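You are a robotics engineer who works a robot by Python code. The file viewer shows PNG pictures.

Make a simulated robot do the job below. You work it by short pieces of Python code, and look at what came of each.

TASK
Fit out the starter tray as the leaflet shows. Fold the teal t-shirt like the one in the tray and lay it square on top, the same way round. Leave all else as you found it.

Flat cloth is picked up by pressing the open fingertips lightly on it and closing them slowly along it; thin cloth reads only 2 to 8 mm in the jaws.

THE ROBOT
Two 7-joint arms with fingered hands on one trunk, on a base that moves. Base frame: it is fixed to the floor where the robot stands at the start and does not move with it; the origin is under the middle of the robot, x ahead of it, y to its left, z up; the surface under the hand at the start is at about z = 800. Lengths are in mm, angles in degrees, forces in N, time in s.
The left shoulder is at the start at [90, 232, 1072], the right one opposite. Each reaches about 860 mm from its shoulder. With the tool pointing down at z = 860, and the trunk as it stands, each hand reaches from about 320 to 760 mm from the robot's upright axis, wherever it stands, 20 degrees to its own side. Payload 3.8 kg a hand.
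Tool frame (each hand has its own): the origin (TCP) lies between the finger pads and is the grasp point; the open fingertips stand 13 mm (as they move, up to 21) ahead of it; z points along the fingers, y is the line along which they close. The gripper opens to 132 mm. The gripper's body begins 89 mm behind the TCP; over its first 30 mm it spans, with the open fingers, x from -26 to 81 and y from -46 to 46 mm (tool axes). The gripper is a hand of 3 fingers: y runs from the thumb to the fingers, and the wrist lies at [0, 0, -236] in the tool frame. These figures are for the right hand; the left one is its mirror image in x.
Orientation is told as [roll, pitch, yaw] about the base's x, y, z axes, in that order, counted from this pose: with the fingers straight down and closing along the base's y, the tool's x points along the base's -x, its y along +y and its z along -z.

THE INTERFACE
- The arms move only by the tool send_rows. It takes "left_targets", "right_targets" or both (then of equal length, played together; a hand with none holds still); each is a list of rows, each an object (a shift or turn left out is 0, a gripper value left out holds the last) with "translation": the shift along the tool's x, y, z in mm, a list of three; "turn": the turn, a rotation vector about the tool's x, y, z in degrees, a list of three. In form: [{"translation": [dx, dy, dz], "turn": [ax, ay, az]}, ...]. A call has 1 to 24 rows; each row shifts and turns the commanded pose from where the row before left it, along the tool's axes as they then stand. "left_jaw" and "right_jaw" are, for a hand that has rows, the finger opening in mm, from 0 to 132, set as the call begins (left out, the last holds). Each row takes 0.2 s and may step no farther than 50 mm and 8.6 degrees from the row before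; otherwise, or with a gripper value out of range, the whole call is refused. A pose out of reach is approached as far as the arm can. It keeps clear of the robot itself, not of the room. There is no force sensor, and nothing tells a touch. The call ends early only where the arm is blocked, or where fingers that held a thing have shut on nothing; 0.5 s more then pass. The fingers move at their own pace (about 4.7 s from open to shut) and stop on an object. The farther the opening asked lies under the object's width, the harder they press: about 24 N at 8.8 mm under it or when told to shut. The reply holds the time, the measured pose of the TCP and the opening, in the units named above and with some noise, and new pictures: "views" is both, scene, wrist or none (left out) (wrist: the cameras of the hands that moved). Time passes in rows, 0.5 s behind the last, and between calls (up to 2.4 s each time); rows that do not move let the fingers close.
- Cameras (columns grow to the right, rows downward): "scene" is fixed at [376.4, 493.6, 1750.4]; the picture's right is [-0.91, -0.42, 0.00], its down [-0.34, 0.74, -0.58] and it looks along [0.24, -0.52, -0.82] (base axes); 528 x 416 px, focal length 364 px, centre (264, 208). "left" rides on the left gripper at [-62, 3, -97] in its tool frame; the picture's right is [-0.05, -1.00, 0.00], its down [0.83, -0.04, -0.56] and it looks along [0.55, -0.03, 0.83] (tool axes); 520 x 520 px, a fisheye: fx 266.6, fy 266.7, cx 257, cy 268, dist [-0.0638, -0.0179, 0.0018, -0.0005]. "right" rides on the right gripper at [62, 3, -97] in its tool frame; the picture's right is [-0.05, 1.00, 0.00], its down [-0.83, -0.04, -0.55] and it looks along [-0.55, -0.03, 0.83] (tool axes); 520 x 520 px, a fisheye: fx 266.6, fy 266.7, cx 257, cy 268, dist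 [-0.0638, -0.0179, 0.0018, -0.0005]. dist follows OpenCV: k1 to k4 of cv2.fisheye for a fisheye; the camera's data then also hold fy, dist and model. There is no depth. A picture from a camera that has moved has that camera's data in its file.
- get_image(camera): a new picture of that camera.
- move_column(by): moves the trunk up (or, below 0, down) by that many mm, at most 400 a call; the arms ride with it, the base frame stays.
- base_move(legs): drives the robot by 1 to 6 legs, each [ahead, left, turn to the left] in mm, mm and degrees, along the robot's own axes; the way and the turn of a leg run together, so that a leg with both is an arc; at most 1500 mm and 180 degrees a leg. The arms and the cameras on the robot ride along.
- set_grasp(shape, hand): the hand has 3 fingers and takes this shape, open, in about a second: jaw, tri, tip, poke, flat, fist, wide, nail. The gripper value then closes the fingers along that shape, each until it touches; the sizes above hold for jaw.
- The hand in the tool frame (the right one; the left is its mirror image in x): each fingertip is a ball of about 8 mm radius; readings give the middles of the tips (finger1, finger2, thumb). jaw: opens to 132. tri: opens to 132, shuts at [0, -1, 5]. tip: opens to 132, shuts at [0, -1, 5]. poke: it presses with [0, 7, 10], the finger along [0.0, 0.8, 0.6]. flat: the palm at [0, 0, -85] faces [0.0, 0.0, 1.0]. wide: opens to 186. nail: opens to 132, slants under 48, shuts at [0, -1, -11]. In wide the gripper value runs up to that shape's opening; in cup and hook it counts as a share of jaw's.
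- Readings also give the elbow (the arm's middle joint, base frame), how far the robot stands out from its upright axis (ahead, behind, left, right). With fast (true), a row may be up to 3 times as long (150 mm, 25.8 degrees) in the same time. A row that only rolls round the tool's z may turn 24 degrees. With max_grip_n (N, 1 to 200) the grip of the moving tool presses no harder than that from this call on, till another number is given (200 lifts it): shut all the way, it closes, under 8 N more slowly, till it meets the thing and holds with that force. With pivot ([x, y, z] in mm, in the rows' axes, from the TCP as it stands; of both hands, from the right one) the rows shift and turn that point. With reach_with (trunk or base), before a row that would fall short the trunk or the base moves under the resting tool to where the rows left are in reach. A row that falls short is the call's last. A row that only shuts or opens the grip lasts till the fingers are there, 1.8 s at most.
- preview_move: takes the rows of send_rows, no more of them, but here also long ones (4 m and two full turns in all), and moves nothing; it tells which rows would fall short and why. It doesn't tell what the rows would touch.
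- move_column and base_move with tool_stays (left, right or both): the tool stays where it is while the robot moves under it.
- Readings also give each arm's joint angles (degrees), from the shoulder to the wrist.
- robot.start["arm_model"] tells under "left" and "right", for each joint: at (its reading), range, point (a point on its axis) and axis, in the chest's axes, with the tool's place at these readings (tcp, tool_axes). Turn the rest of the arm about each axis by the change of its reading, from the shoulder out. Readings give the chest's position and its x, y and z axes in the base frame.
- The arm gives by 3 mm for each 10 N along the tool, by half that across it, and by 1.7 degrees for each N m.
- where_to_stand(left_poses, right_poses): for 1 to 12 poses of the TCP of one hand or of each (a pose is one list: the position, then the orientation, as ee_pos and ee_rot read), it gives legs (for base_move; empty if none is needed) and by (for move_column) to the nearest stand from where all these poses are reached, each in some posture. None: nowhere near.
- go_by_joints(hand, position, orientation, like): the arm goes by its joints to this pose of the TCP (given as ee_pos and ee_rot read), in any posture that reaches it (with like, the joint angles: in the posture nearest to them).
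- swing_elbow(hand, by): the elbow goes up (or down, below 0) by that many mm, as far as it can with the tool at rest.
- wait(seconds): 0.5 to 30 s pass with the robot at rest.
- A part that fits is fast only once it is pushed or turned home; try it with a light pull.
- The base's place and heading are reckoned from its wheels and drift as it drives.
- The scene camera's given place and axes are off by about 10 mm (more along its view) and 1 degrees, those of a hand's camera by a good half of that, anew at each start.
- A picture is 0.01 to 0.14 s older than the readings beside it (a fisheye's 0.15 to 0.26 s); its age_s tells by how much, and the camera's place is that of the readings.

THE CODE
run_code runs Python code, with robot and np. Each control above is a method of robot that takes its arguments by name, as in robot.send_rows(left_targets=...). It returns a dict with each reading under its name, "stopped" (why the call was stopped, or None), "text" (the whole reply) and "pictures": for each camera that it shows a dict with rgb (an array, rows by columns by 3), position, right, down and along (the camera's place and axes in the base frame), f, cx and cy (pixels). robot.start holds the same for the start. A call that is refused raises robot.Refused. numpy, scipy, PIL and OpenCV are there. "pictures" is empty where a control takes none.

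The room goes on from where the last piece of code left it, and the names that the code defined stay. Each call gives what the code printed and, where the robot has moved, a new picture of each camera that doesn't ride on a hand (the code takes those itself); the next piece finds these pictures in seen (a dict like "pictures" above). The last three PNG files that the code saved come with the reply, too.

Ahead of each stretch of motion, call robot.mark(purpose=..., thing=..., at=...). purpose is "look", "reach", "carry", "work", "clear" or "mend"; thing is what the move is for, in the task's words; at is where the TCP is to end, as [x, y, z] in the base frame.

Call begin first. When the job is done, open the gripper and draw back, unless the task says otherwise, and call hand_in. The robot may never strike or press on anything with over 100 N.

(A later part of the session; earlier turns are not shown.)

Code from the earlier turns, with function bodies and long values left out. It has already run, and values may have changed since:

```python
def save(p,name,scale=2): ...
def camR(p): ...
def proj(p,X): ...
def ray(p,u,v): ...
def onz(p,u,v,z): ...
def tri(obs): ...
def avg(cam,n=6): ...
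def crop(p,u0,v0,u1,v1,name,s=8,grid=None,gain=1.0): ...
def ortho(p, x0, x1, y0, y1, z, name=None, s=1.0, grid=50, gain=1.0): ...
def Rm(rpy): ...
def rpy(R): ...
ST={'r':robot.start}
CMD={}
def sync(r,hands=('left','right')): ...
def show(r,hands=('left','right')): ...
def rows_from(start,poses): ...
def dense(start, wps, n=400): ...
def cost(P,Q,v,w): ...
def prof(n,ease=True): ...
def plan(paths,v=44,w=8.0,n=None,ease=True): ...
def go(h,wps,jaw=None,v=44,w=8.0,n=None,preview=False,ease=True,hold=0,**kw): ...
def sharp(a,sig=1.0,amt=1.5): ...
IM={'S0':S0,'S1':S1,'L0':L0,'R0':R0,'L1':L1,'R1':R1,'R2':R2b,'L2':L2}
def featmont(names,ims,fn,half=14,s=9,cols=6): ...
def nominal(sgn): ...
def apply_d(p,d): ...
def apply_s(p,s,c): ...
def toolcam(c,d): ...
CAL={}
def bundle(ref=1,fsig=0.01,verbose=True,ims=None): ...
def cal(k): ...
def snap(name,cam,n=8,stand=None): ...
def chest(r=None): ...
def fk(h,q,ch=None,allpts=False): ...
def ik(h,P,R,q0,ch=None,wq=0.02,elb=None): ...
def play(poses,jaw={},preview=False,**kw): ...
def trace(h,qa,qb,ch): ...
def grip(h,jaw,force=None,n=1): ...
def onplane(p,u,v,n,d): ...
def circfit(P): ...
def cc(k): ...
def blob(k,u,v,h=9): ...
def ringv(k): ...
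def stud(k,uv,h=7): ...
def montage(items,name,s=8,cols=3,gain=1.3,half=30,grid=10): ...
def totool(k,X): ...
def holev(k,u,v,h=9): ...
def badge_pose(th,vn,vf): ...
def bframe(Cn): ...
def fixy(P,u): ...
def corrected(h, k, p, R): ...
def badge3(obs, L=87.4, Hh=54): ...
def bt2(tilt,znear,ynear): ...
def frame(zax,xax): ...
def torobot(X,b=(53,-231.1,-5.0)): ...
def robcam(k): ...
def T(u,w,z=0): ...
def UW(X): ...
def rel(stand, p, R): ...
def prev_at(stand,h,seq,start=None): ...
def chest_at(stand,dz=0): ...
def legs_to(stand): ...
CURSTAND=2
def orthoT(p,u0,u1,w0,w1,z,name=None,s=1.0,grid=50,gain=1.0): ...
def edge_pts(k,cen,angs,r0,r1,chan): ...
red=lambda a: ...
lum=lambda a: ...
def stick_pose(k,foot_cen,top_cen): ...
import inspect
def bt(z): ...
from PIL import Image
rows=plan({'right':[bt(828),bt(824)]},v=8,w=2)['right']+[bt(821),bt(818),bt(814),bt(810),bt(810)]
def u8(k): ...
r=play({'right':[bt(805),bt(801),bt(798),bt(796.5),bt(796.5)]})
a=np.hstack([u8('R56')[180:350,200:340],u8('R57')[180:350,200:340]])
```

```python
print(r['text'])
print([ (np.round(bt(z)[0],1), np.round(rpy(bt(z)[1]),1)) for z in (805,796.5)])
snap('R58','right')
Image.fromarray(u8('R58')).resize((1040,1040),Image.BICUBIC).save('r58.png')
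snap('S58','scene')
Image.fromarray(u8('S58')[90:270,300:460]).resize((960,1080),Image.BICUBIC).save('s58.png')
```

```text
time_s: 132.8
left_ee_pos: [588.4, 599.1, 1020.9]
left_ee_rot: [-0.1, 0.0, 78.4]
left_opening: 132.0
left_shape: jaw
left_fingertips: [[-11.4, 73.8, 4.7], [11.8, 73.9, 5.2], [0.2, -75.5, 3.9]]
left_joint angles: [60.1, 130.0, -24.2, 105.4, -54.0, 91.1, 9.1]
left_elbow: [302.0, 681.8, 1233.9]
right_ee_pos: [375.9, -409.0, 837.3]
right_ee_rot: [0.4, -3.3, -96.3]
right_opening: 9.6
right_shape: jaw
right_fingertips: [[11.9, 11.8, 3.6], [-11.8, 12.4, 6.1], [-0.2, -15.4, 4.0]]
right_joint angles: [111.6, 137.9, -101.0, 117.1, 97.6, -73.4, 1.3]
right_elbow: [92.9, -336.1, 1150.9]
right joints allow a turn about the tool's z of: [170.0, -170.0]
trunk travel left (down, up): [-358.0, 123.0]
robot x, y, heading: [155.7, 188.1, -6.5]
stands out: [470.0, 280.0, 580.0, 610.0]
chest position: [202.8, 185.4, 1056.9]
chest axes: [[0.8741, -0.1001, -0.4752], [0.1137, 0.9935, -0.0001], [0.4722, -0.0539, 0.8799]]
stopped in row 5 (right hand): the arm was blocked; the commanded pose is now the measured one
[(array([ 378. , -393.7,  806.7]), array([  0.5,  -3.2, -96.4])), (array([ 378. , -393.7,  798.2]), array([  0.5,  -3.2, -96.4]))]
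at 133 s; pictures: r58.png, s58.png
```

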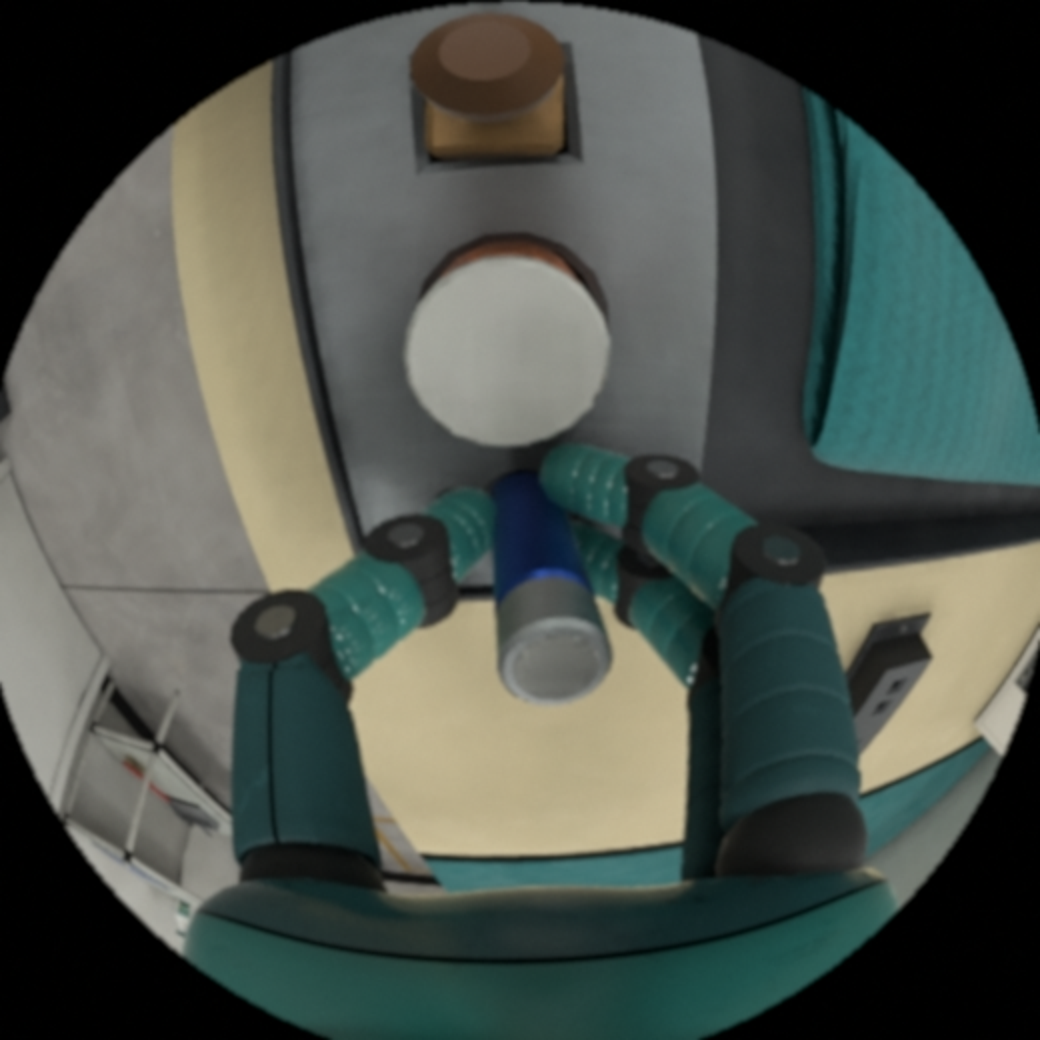

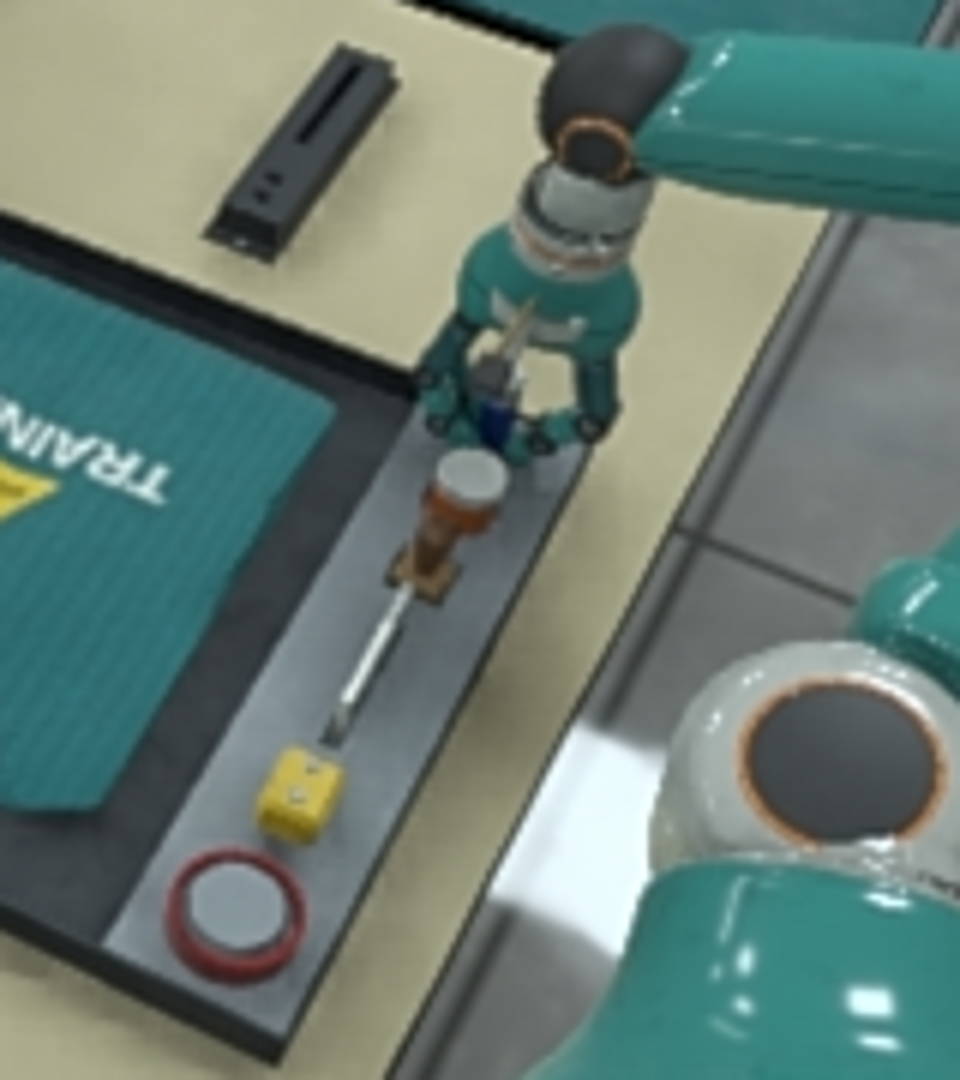

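```python
p0,R0=CMD['right']
robot.mark(purpose='clear',thing='blue stick',at=[374,-413,925])
r=play({'right':[(p0+[-1,-2,1.5],R0),(p0+[-2,-4,3],R0),(p0+[-2,-4,3],R0),(p0+[-2,-4,3],R0)]},jaw={'right':40},max_grip_n=200); show(r)
snap('R59','right')
Image.fromarray(u8('R59')).resize((1040,1040),Image.BICUBIC).save('r59.png')
```

```text
t 134.1 stopped None
left [588.7, 598.7, 1020.8] [0.0, 0.0, 78.4] open 132.0 tips [[-11.4, 73.8, 4.7], [11.8, 73.9, 5.2], [0.2, -75.5, 3.9]] q [60.1, 129.9, -24.2, 105.4, -54.0, 91.1, 9.1] elb [301.8, 681.0, 1234.1] | cmd [ 588.8  598.2 1020.9] [ 0.   0.  78.4]
right [372.9, -413.6, 840.6] [0.5, -3.2, -96.3] open 39.3 tips [[12.3, 27.1, 4.6], [-12.4, 28.0, 5.4], [0.3, -29.1, 4.4]] q [111.5, 138.4, -100.7, 116.4, 98.2, -73.8, 0.0] elb [89.9, -335.0, 1150.9] | cmd [ 373.9 -413.   840.3] [  0.4  -3.3 -96.3]
base [155.7, 188.0, -6.5] chest [203.0, 185.1, 1057.0] [0.8741, -0.1002, -0.4753] trunk [-358.0, 123.0]
at 134 s; pictures: scene, r59.png
```

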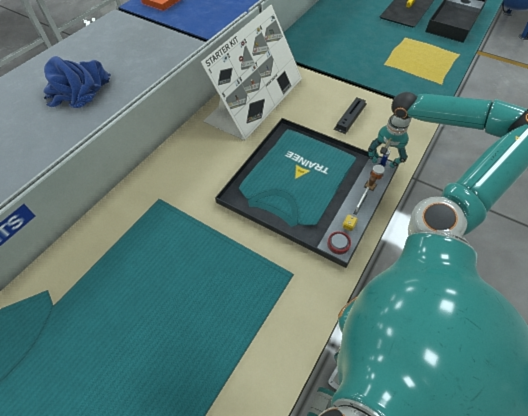

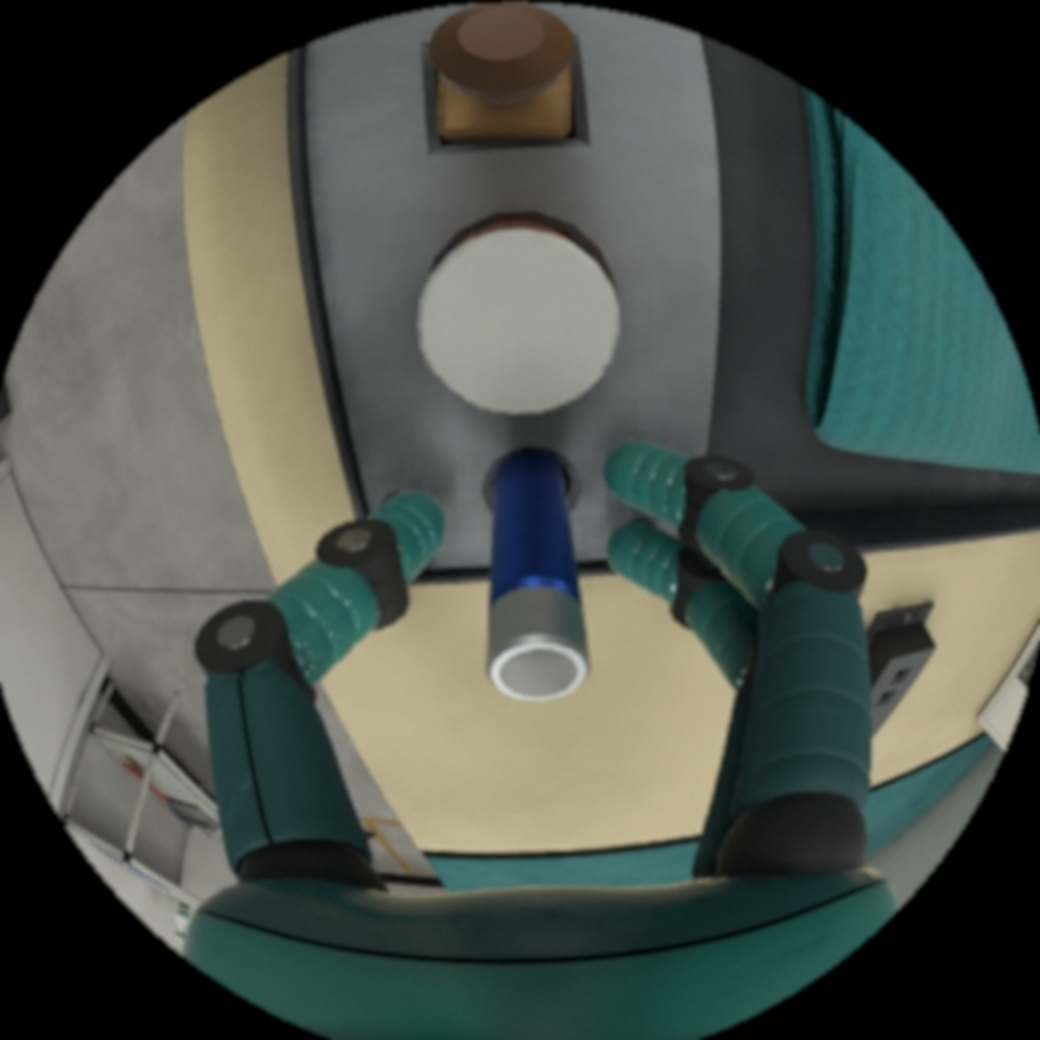

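```python
c=cc('R59')
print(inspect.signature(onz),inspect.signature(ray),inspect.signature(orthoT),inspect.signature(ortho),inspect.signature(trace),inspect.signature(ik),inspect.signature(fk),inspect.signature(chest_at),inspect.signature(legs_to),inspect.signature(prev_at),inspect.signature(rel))
print([k for k in IM])
for z in (870,875,880,885):
    l=onz(c,(488/2,671/2),z); rr=onz(c,(589/2,671/2),z); m=onz(c,(538.5/2,671/2),z)
    print(z,np.round(m,1),np.linalg.norm(l-rr))
print(onz(c,(484/2,487/2),821),onz(c,(579/2,487/2),821))
```

```text
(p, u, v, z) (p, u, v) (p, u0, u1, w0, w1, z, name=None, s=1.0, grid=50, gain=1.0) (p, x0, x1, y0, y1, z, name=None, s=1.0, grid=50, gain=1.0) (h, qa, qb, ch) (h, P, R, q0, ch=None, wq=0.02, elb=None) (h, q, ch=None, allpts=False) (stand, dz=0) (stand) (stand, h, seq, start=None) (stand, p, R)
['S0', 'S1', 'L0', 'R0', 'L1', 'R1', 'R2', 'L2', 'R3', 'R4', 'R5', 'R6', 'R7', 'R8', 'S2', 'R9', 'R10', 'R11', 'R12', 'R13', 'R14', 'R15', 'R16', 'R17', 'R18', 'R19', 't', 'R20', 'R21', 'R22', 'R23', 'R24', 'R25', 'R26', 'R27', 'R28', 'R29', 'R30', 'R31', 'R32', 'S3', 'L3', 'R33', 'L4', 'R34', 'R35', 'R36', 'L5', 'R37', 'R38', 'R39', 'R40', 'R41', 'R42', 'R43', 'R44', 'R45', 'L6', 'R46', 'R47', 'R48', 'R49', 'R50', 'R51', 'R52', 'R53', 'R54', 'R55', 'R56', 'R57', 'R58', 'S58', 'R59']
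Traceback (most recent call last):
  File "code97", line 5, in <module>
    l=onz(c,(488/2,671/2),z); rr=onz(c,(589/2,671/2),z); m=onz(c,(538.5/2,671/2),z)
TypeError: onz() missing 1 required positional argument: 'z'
at 134 s; pictures: none, as the robot has not moved
```

```python
for z in (870,875,880,885):
    l=onz(c,488/2,671/2,z); rr=onz(c,589/2,671/2,z); m=onz(c,538.5/2,671/2,z)
    print(z,np.round(m,1),np.linalg.norm(l-rr))
print(onz(c,484/2,487/2,821),onz(c,579/2,487/2,821))
a=np.hstack([u8('S3')[100:280,200:420],u8('S58')[100:280,200:420]])
Image.fromarray(a).resize((a.shape[1]*3,a.shape[0]*3),Image.BICUBIC).save('cmp.png')
d=np.abs(IM['S3']['rgb'].astype(float)-IM['S58']['rgb'].astype(float)).sum(2)[100:280,200:420]
Image.fromarray(np.clip(d*2,0,255).astype('uint8')).resize((880,720),Image.BICUBIC).save('dif.png')
```

```text
870 [ 371.5 -431.3  870. ] 22.246426994672913
875 [ 372.1 -425.1  875. ] 20.72339058622518
880 [ 372.8 -418.8  880. ] 19.20035417777751
885 [ 373.4 -412.6  885. ] 17.67731776932982
[ 361.4125424  -412.76977485  821.        ] [ 386.68530289 -417.00638002  821.        ]
at 134 s; pictures: cmp.png, dif.png
```

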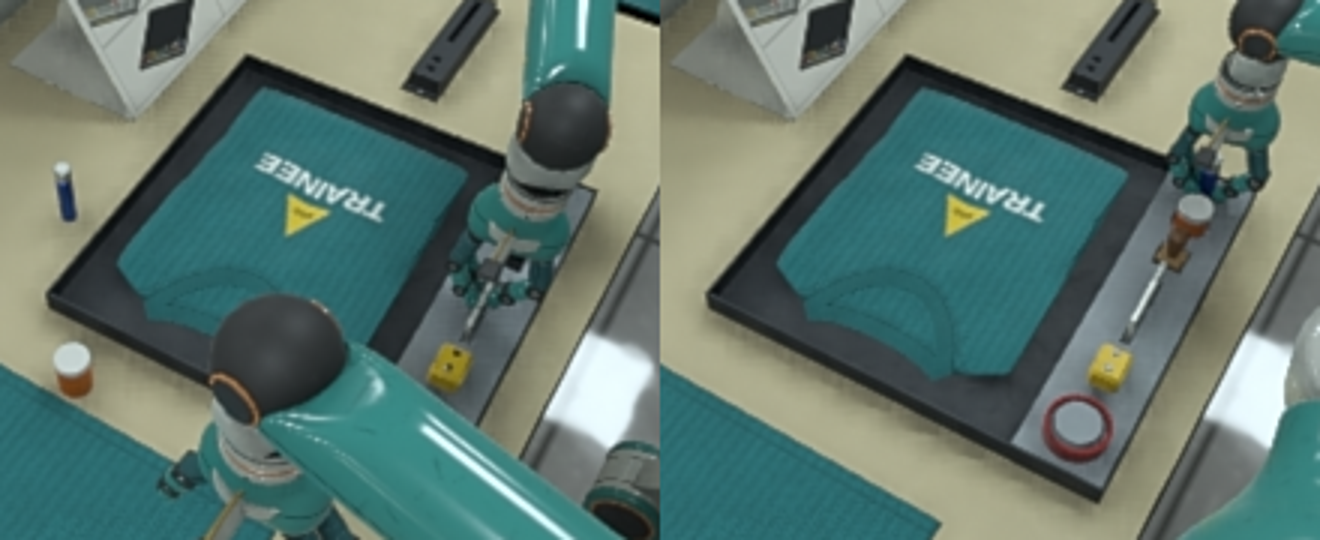

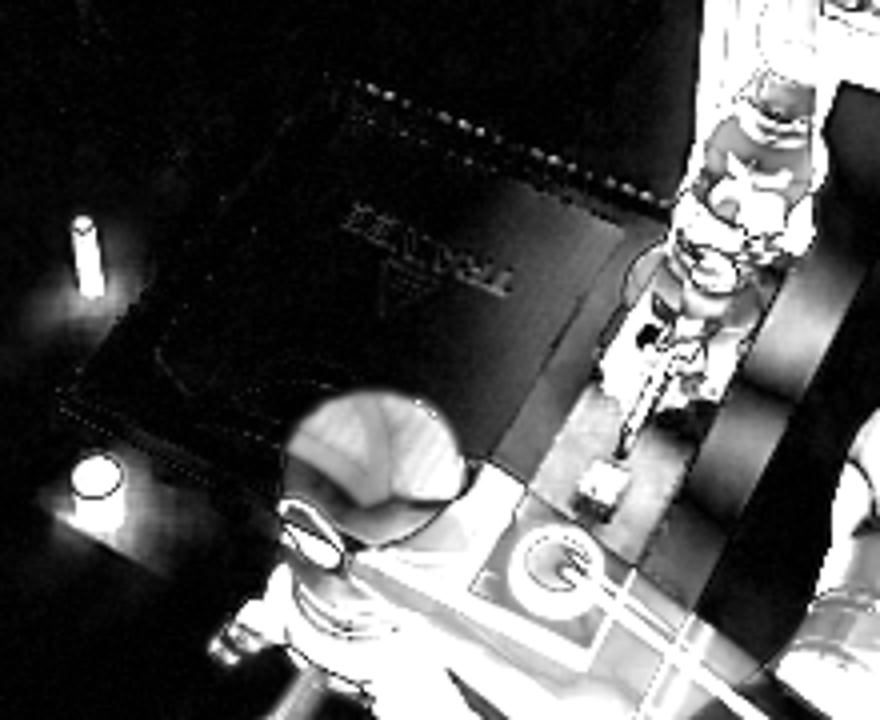

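```python
for k in IM:
    if k[0] in 'LR' and 'tcp' in IM[k]: 
        if IM[k]['tcp'][2]>930: print(k,np.round(IM[k]['tcp']),np.round(rpy(IM[k]['R'])))
cs=apply_d(IM['S58'],CAL['c']['S'])
orthoT(cs,-560,900,-50,850,800,'oS.png',s=0.8)
orthoT(cc('L6'),0,900,-50,850,798,'oL6.png',s=1.1)
orthoT(cc('L1'),-560,60,0,600,812,'oL1.png',s=1.6,gain=1.3)
```

```text
R5 [ 561. -630.  979.] [ 0. -5. -5.]
L6 [ 589.  598. 1021.] [ 0.  0. 78.]
at 134 s; pictures: oS.png, oL6.png, oL1.png
```

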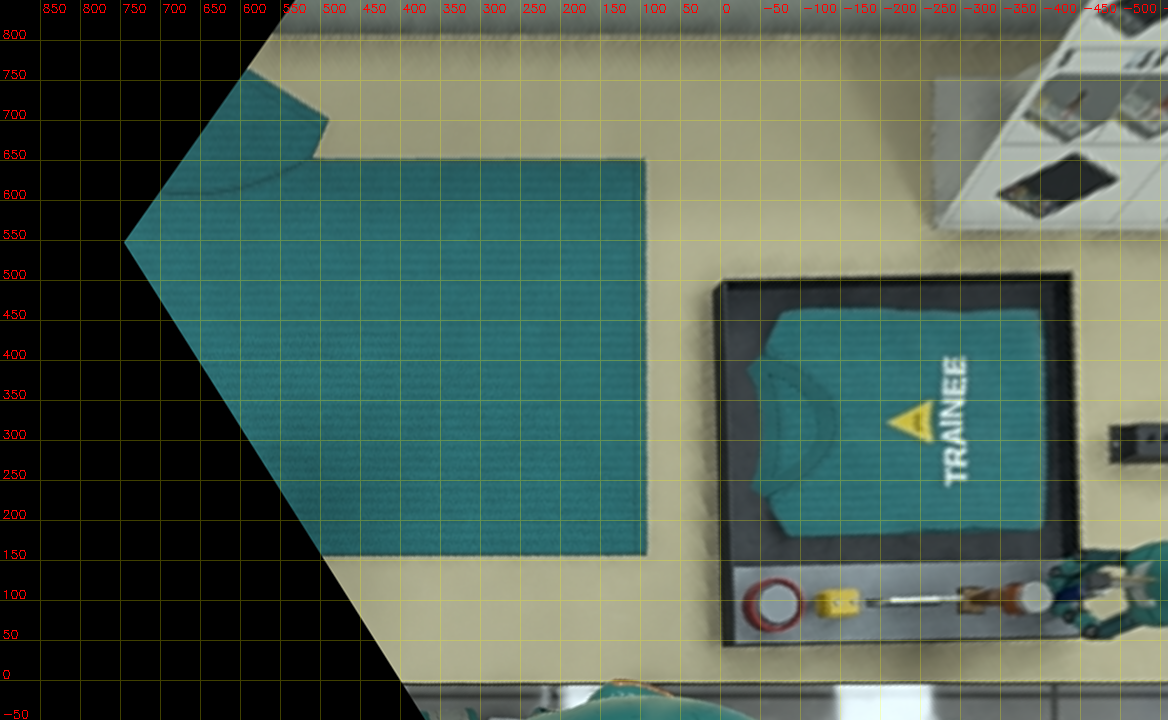

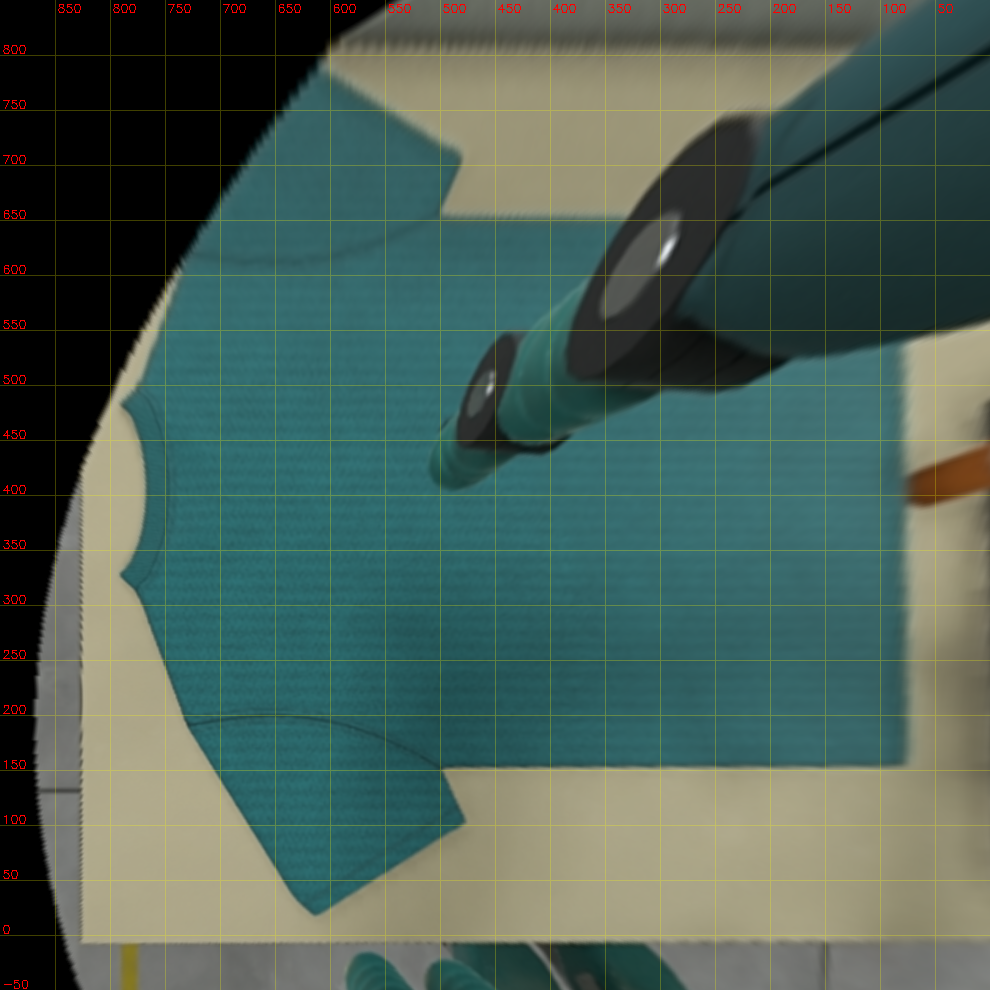

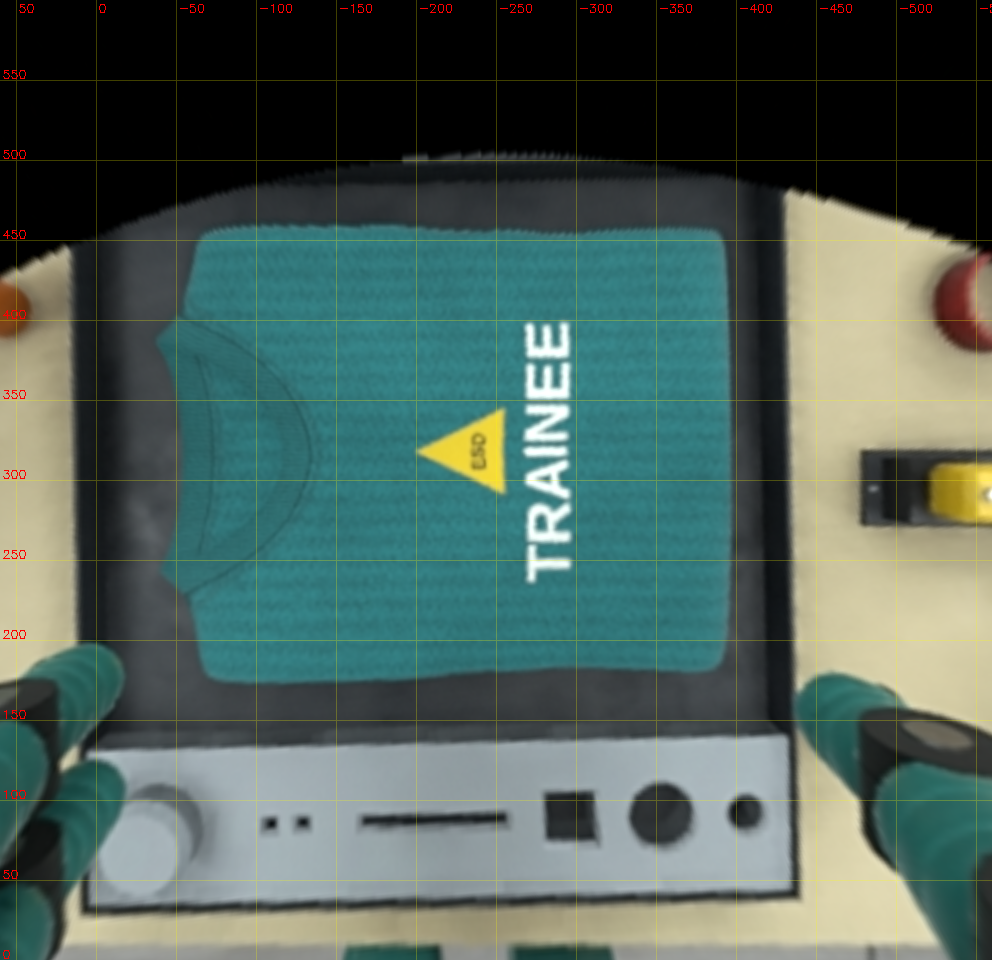

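```python
snap('L7','left')
Image.fromarray(u8('L7')).resize((1040,1040),Image.BICUBIC).save('l7.png')
orthoT(cc('L7'),-500,2000,-2200,200,0,'oF1.png',s=0.4,grid=200)
orthoT(cc('R59'),-2000,500,-2200,200,0,'oF2.png',s=0.4,grid=200)
import json
print(json.dumps(robot.start['arm_model']['left'])[:1800])
```

```text
{"at": [140.75, 46.35, -80.95, 82.86, -64.91, 98.34, -21.07], "range": [[-66.0, 170.0], [-23.0, 147.0], [-147.0, 147.0], [2.0, 144.0], [-164.0, 164.0], [-115.0, 115.0], [-172.0, 172.0]], "point": [[20.0, 173.9, 0.0], [32.9, 232.2, 34.6], [86.3, 257.9, 111.0], [216.5, 289.4, 295.1], [255.8, 212.9, 345.4], [306.4, 26.1, 404.7], [332.4, 26.4, 356.2]], "axis": [[0.0, -0.9553, -0.2955], [-0.7743, -0.187, 0.6045], [-0.5525, -0.2658, -0.79], [0.8132, 0.036, -0.5809], [-0.2501, 0.9229, -0.2929], [0.8208, 0.3626, 0.4415], [-0.4719, -0.0052, 0.8816]], "slides": [false, false, false, false, false, false, false], "tcp": [418.0, 27.3, 196.3], "tool_axes": [[-0.8816, -0.0033, -0.472], [-0.0053, 1.0, 0.003], [0.4719, 0.0052, -0.8816]]}
at 134 s; pictures: l7.png, oF1.png, oF2.png
```

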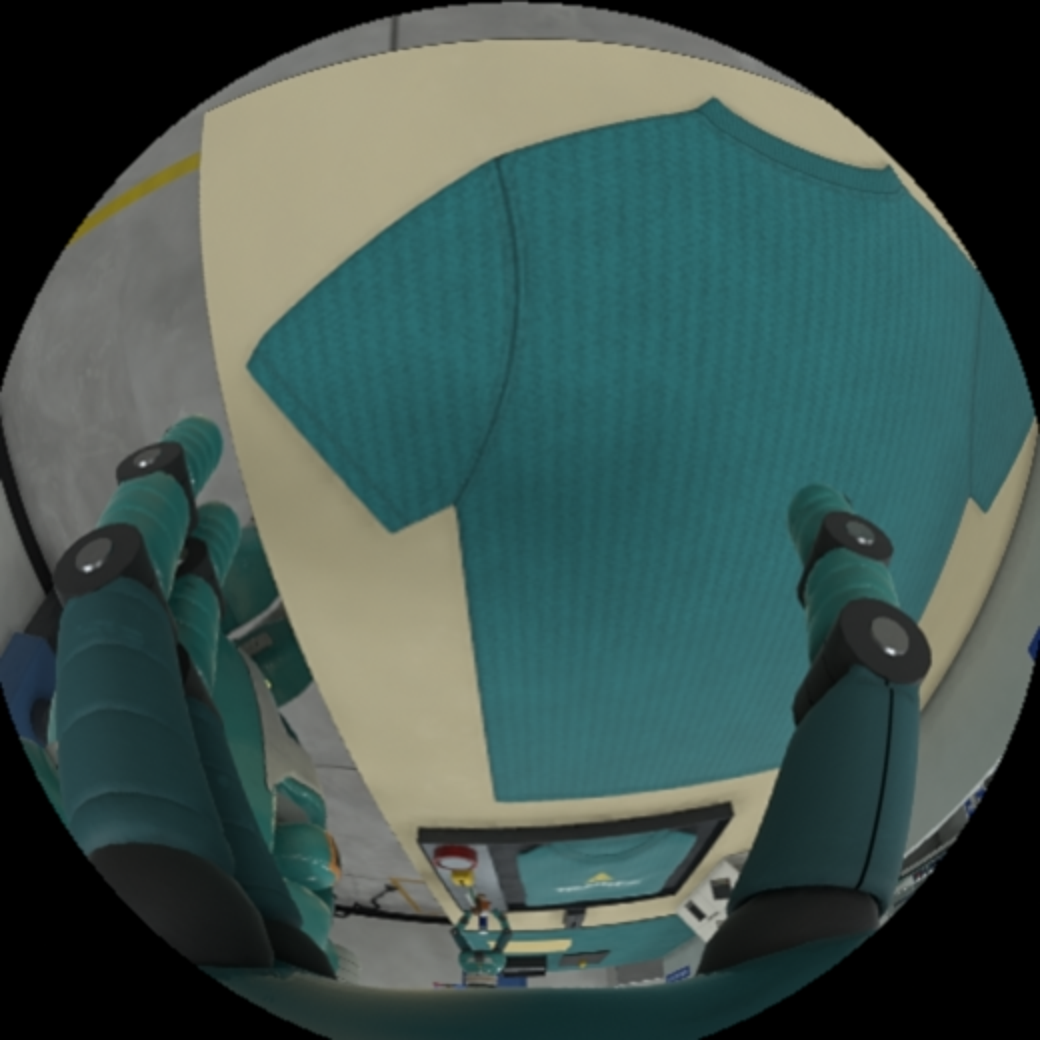

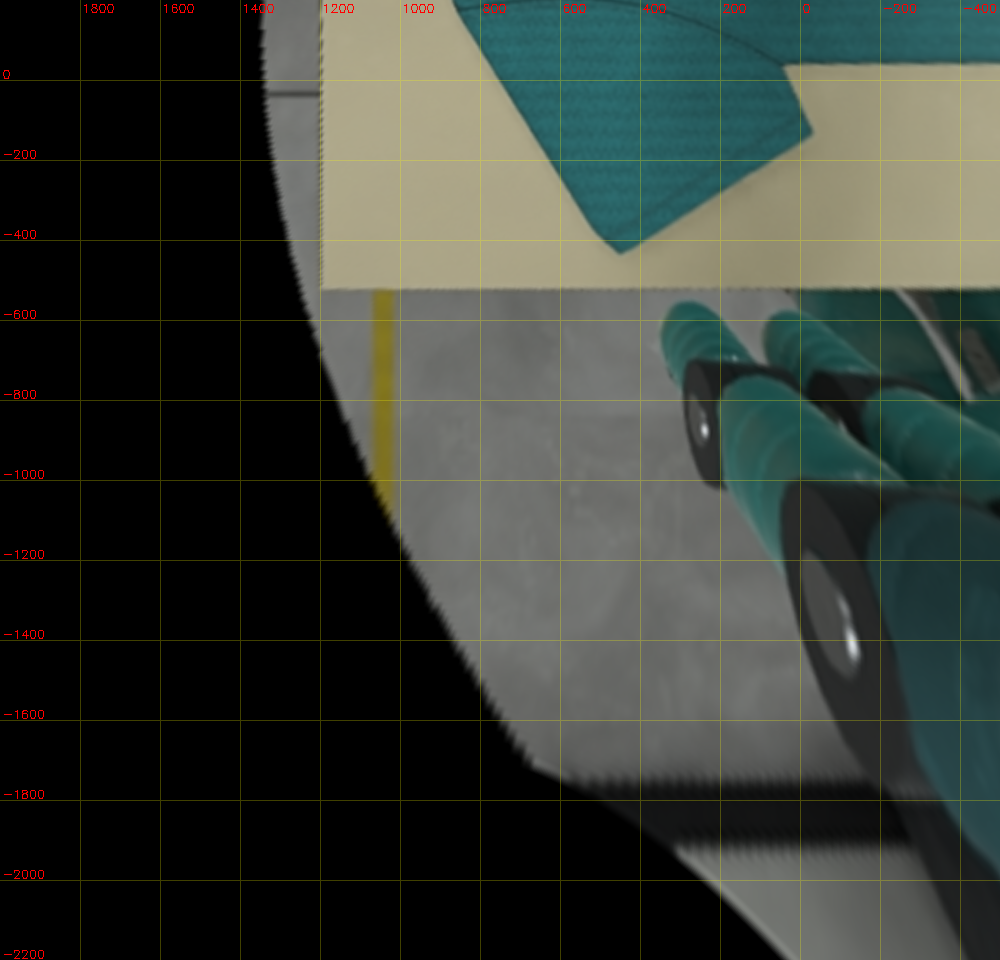

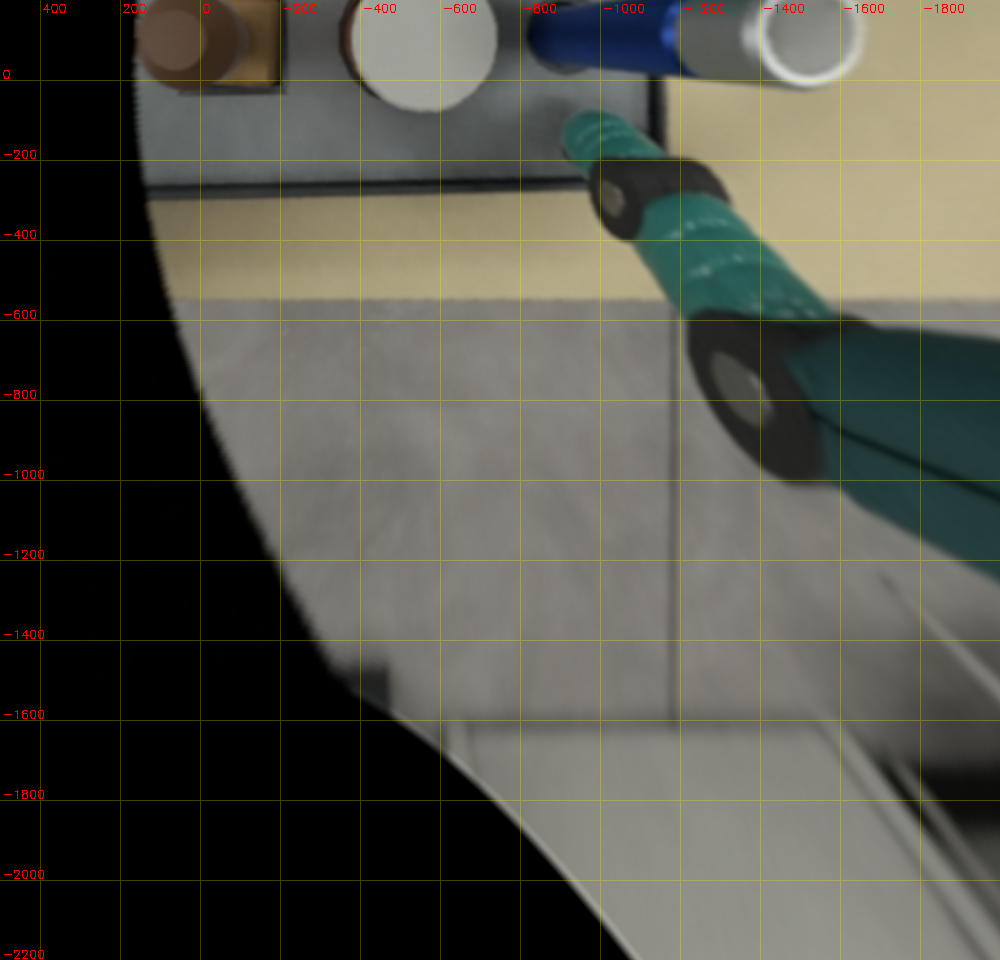

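```python
import dis
print(UW(CMD['left'][0]),UW(CMD['right'][0]),UW([155.7,188,0]))
print(T(340,-480,0), ST.keys())
print(chest_at.__doc__, trace.__doc__, ik.__doc__, prev_at.__doc__, legs_to.__doc__, fk.__doc__)
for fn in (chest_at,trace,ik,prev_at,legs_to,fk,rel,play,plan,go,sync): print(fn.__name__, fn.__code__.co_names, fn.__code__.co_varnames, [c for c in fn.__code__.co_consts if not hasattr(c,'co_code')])
print(CURSTAND, ST['r']['chest position'])
```

```text
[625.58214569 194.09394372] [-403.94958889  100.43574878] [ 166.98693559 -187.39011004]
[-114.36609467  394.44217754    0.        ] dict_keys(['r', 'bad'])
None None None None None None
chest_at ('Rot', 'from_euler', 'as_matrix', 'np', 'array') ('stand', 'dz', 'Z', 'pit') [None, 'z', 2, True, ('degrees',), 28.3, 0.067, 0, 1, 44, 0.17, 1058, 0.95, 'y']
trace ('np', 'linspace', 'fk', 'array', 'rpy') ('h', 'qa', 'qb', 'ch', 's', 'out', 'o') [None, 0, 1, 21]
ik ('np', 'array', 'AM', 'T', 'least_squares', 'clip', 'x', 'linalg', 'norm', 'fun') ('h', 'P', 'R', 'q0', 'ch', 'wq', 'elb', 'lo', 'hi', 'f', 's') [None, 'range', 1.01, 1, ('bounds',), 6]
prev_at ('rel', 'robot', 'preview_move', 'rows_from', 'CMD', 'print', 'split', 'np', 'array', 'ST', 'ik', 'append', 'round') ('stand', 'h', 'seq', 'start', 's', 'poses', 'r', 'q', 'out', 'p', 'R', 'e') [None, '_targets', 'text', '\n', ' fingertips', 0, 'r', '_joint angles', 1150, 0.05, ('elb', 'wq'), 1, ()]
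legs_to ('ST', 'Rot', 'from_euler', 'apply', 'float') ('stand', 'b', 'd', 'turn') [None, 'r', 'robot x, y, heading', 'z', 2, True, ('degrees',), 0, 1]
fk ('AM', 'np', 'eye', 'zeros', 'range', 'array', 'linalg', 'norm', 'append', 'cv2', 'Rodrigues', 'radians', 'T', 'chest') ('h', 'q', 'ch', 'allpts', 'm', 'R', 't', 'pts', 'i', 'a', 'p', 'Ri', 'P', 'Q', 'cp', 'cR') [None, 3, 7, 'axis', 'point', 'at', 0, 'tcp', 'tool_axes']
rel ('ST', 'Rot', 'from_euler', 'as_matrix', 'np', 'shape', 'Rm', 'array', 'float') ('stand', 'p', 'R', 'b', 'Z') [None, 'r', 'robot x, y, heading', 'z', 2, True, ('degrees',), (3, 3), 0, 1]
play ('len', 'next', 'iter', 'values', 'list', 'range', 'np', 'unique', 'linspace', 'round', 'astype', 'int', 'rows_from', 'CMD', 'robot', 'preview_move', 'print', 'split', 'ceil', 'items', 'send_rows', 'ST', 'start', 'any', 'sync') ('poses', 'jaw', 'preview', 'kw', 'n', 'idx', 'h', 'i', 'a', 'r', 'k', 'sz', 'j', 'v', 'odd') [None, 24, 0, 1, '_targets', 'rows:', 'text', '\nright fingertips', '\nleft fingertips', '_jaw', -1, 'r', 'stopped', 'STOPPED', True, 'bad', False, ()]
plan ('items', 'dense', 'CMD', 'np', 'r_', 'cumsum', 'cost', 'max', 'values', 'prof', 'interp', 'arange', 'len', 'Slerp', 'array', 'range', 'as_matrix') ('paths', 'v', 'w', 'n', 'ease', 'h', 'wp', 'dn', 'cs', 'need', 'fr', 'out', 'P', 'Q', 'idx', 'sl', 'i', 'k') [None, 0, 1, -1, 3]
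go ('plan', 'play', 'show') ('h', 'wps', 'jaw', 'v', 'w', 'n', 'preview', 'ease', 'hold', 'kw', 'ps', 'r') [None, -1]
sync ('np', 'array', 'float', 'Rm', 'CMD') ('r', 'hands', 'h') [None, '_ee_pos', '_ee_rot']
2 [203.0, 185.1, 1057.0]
at 134 s; pictures: none, as the robot has not moved
```

```python
HD=-6.8
def stand(u,w,hd=HD):
    p=T(u,w,0); return (p[0],p[1],hd)
RL=Rm([0,0,HD+90]); RR=Rm([0,0,HD-90])
S3=stand(340,-470)
ch=chest_at(S3)
print(ch)
qn={'left':np.array([128,60,-85,90,-70,95,60.]),'right':np.array([128,60,-85,90,70,-95,-60.])}
print(robot.start['right_joint angles'],robot.start['left_joint angles'])
def chk(h,seq,ch,q0,elb=1150):
    q=np.array(q0,float)
    for (u,w,z),R in seq:
        o=ik(h,T(u,w,z),R,q,ch,wq=0.05,elb=elb); q=o[0]
        print(h,(u,w,z),np.round(q),np.round(o[1],1))
chk('left',[((604,76,930),RL),((604,76,810),RL),((604,-144,860),RL),((604,42,1000),RL),((604,215,825),RL)],ch,robot.start['left_joint angles'])
chk('right',[((105,200,930),RR),((105,200,810),RR),((105,-20,830),RR),((105,42,890),RR),((105,110,825),RR)],ch,ST['r']['right_joint angles'])
print('cur branch')
chk('left',[((604,76,930),RL),((604,76,810),RL),((604,-144,860),RL),((604,42,1000),RL),((604,215,825),RL)],ch,ST['r']['left_joint angles'])
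```

```text
(array([ -60.74595723,  388.04836325, 1058.        ]), array([[ 0.87428364,  0.11840397,  0.47075324],
       [-0.10425201,  0.99296551, -0.05613393],
       [-0.47408821,  0.        ,  0.88047735]]))
[-50.8, 100.9, 98.9, 102.7, 108.9, -105.9, -70.3] [140.7, 46.4, -81.0, 82.9, -64.9, 98.3, -21.1]
left (604, 76, 930) [125.  77. -86.  94. -74.  90.  44.] 0.1
left (604, 76, 810) [ 123.   74. -103.   97.  -77.   71.   45.] 0.0
left (604, -144, 860) [ 169.   95. -144.  143.  -79.   67.   66.] 6.6
left (604, 42, 1000) [138.  80. -91.  97. -67.  96.  46.] 0.1
left (604, 215, 825) [ 124.   48. -112.   46.  -58.   76.   17.] 0.3
right (105, 200, 930) [128.  52. -94.  50. 109. -91.  25.] 0.2
right (105, 200, 810) [ 126.   49. -114.   54.  122.  -72.   23.] 0.1
right (105, -20, 830) [ 128.   82. -104.  121.   99.  -71.   62.] 0.1
right (105, 42, 890) [126.  77. -92. 105. 105. -82.  53.] 0.0
right (105, 110, 825) [ 125.   66. -103.   87.  107.  -73.   43.] 0.0
cur branch
left (604, 76, 930) [-36. 146.  67.  83. -61.  81.  35.] 0.3
left (604, 76, 810) [-62. 146.  85.  86. -78.  75.  41.] 1.7
left (604, -144, 860) [-57. 118.  89. 138. -80.  78.  67.] 0.1
left (604, 42, 1000) [-53. 141. 105.  86. -74. 103.  44.] 0.1
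left (604, 215, 825) [-65. 146.  90.  74. -79.  69.  30.] 92.9
at 134 s; pictures: none, as the robot has not moved
```

```python
S3=stand(345,-475); ch=chest_at(S3)
qa=np.array(ST['r']['left_joint angles'])
for z in (930,980):
    qb=ik('left',T(604,70,z),RL,[125,77,-86,94,-74,90,44],ch,wq=0.05,elb=1150)[0]; print(np.round(qb))
    for s in np.linspace(0,1,9):
        o=fk('left',qa+(qb-qa)*s,ch,allpts=True)
        print(np.round(np.r_[UW(o[0]),o[0][2]]),np.round(rpy(o[1])), np.round(o[2][3]) if len(o)>2 else '')
p0,R0=CMD['right']
pr=rel(S3,T(105,191,930),RR); print(pr[0],rpy(pr[1]),UW(pr[0]))
wps=[(np.r_[372.8,-414.5,905],R0),(np.r_[385,-405,945],RR),(np.r_[pr[0][:2],935]*[1,1,1],pr[1])]
go('right',wps,preview=True)
```

```text
[124.  76. -83.  94. -75.  91.  45.]
[ 800.  -95. 1022.] [-0.  0. 78.] [  36.  890. 1235.]
[800. -79. 998.] [-1.  5. 82.] [  52.  908. 1203.]
[789. -59. 975.] [-1.  8. 84.] [  75.  917. 1174.]
[768. -36. 954.] [ 0. 11. 86.] [ 104.  918. 1150.]
[741. -12. 937.] [ 1. 12. 86.] [ 137.  910. 1134.]
[708.  11. 926.] [ 2. 11. 86.] [ 172.  894. 1125.]
[672.  33. 921.] [ 3.  9. 85.] [ 205.  871. 1126.]
[637.  52. 923.] [ 2.  5. 84.] [ 234.  842. 1135.]
[604.  70. 930.] [ 0.  0. 83.] [ 258.  809. 1152.]
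[124.  75. -76.  91. -74. 100.  45.]
[ 800.  -95. 1022.] [-0.  0. 78.] [  36.  890. 1235.]
[ 799.  -79. 1004.] [-1.  5. 82.] [  52.  908. 1203.]
[789. -59. 986.] [-1.  8. 84.] [  76.  917. 1174.]
[770. -36. 971.] [ 0. 11. 85.] [ 106.  917. 1151.]
[743. -12. 960.] [ 1. 12. 86.] [ 139.  909. 1135.]
[711.  12. 956.] [ 2. 11. 85.] [ 174.  892. 1127.]
[676.  34. 957.] [ 2.  9. 85.] [ 208.  868. 1128.]
[639.  53. 965.] [ 2.  5. 84.] [ 237.  838. 1139.]
[604.  70. 980.] [-0.  0. 83.] [ 260.  803. 1158.]
[ 790.25008458 -125.85058573  930.        ] [  0.    0.  -96.5] [-69.52262263 479.85739192]
15 rows: every row is in reach
at 134 s; pictures: scene
```

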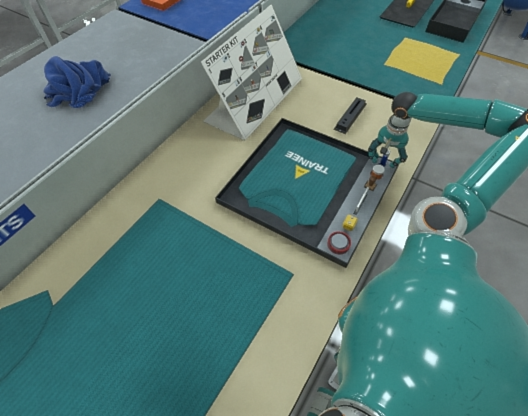

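```python
robot.mark(purpose='clear',thing='blue stick',at=[790,-126,935])
r=go('right',wps,jaw=44,hold=1)
snap('R60','right')
Image.fromarray(u8('R60')).resize((1040,1040),Image.BICUBIC).save('r60.png')
snap('S60','scene')
Image.fromarray(u8('S60')[100:280,280:440]).resize((960,1080),Image.BICUBIC).save('s60.png')
```

```text
t 137.5 stopped None
right [789.4, -126.3, 936.7] [-0.1, 0.0, -96.6] open 43.5 tips [[11.6, 29.9, 5.7], [-12.6, 29.5, 4.9], [0.2, -30.6, 2.9]] q [122.6, 53.6, -79.0, 52.8, 98.8, -97.5, 26.9] elb [504.0, -201.0, 1131.1] | cmd [ 790.3 -125.9  935. ] [  0.    0.  -96.5]
base [155.7, 188.0, -6.5] chest [202.8, 184.7, 1057.9] [0.8747, -0.1002, -0.4741] trunk [-358.0, 123.0]
at 138 s; pictures: scene, r60.png, s60.png
```

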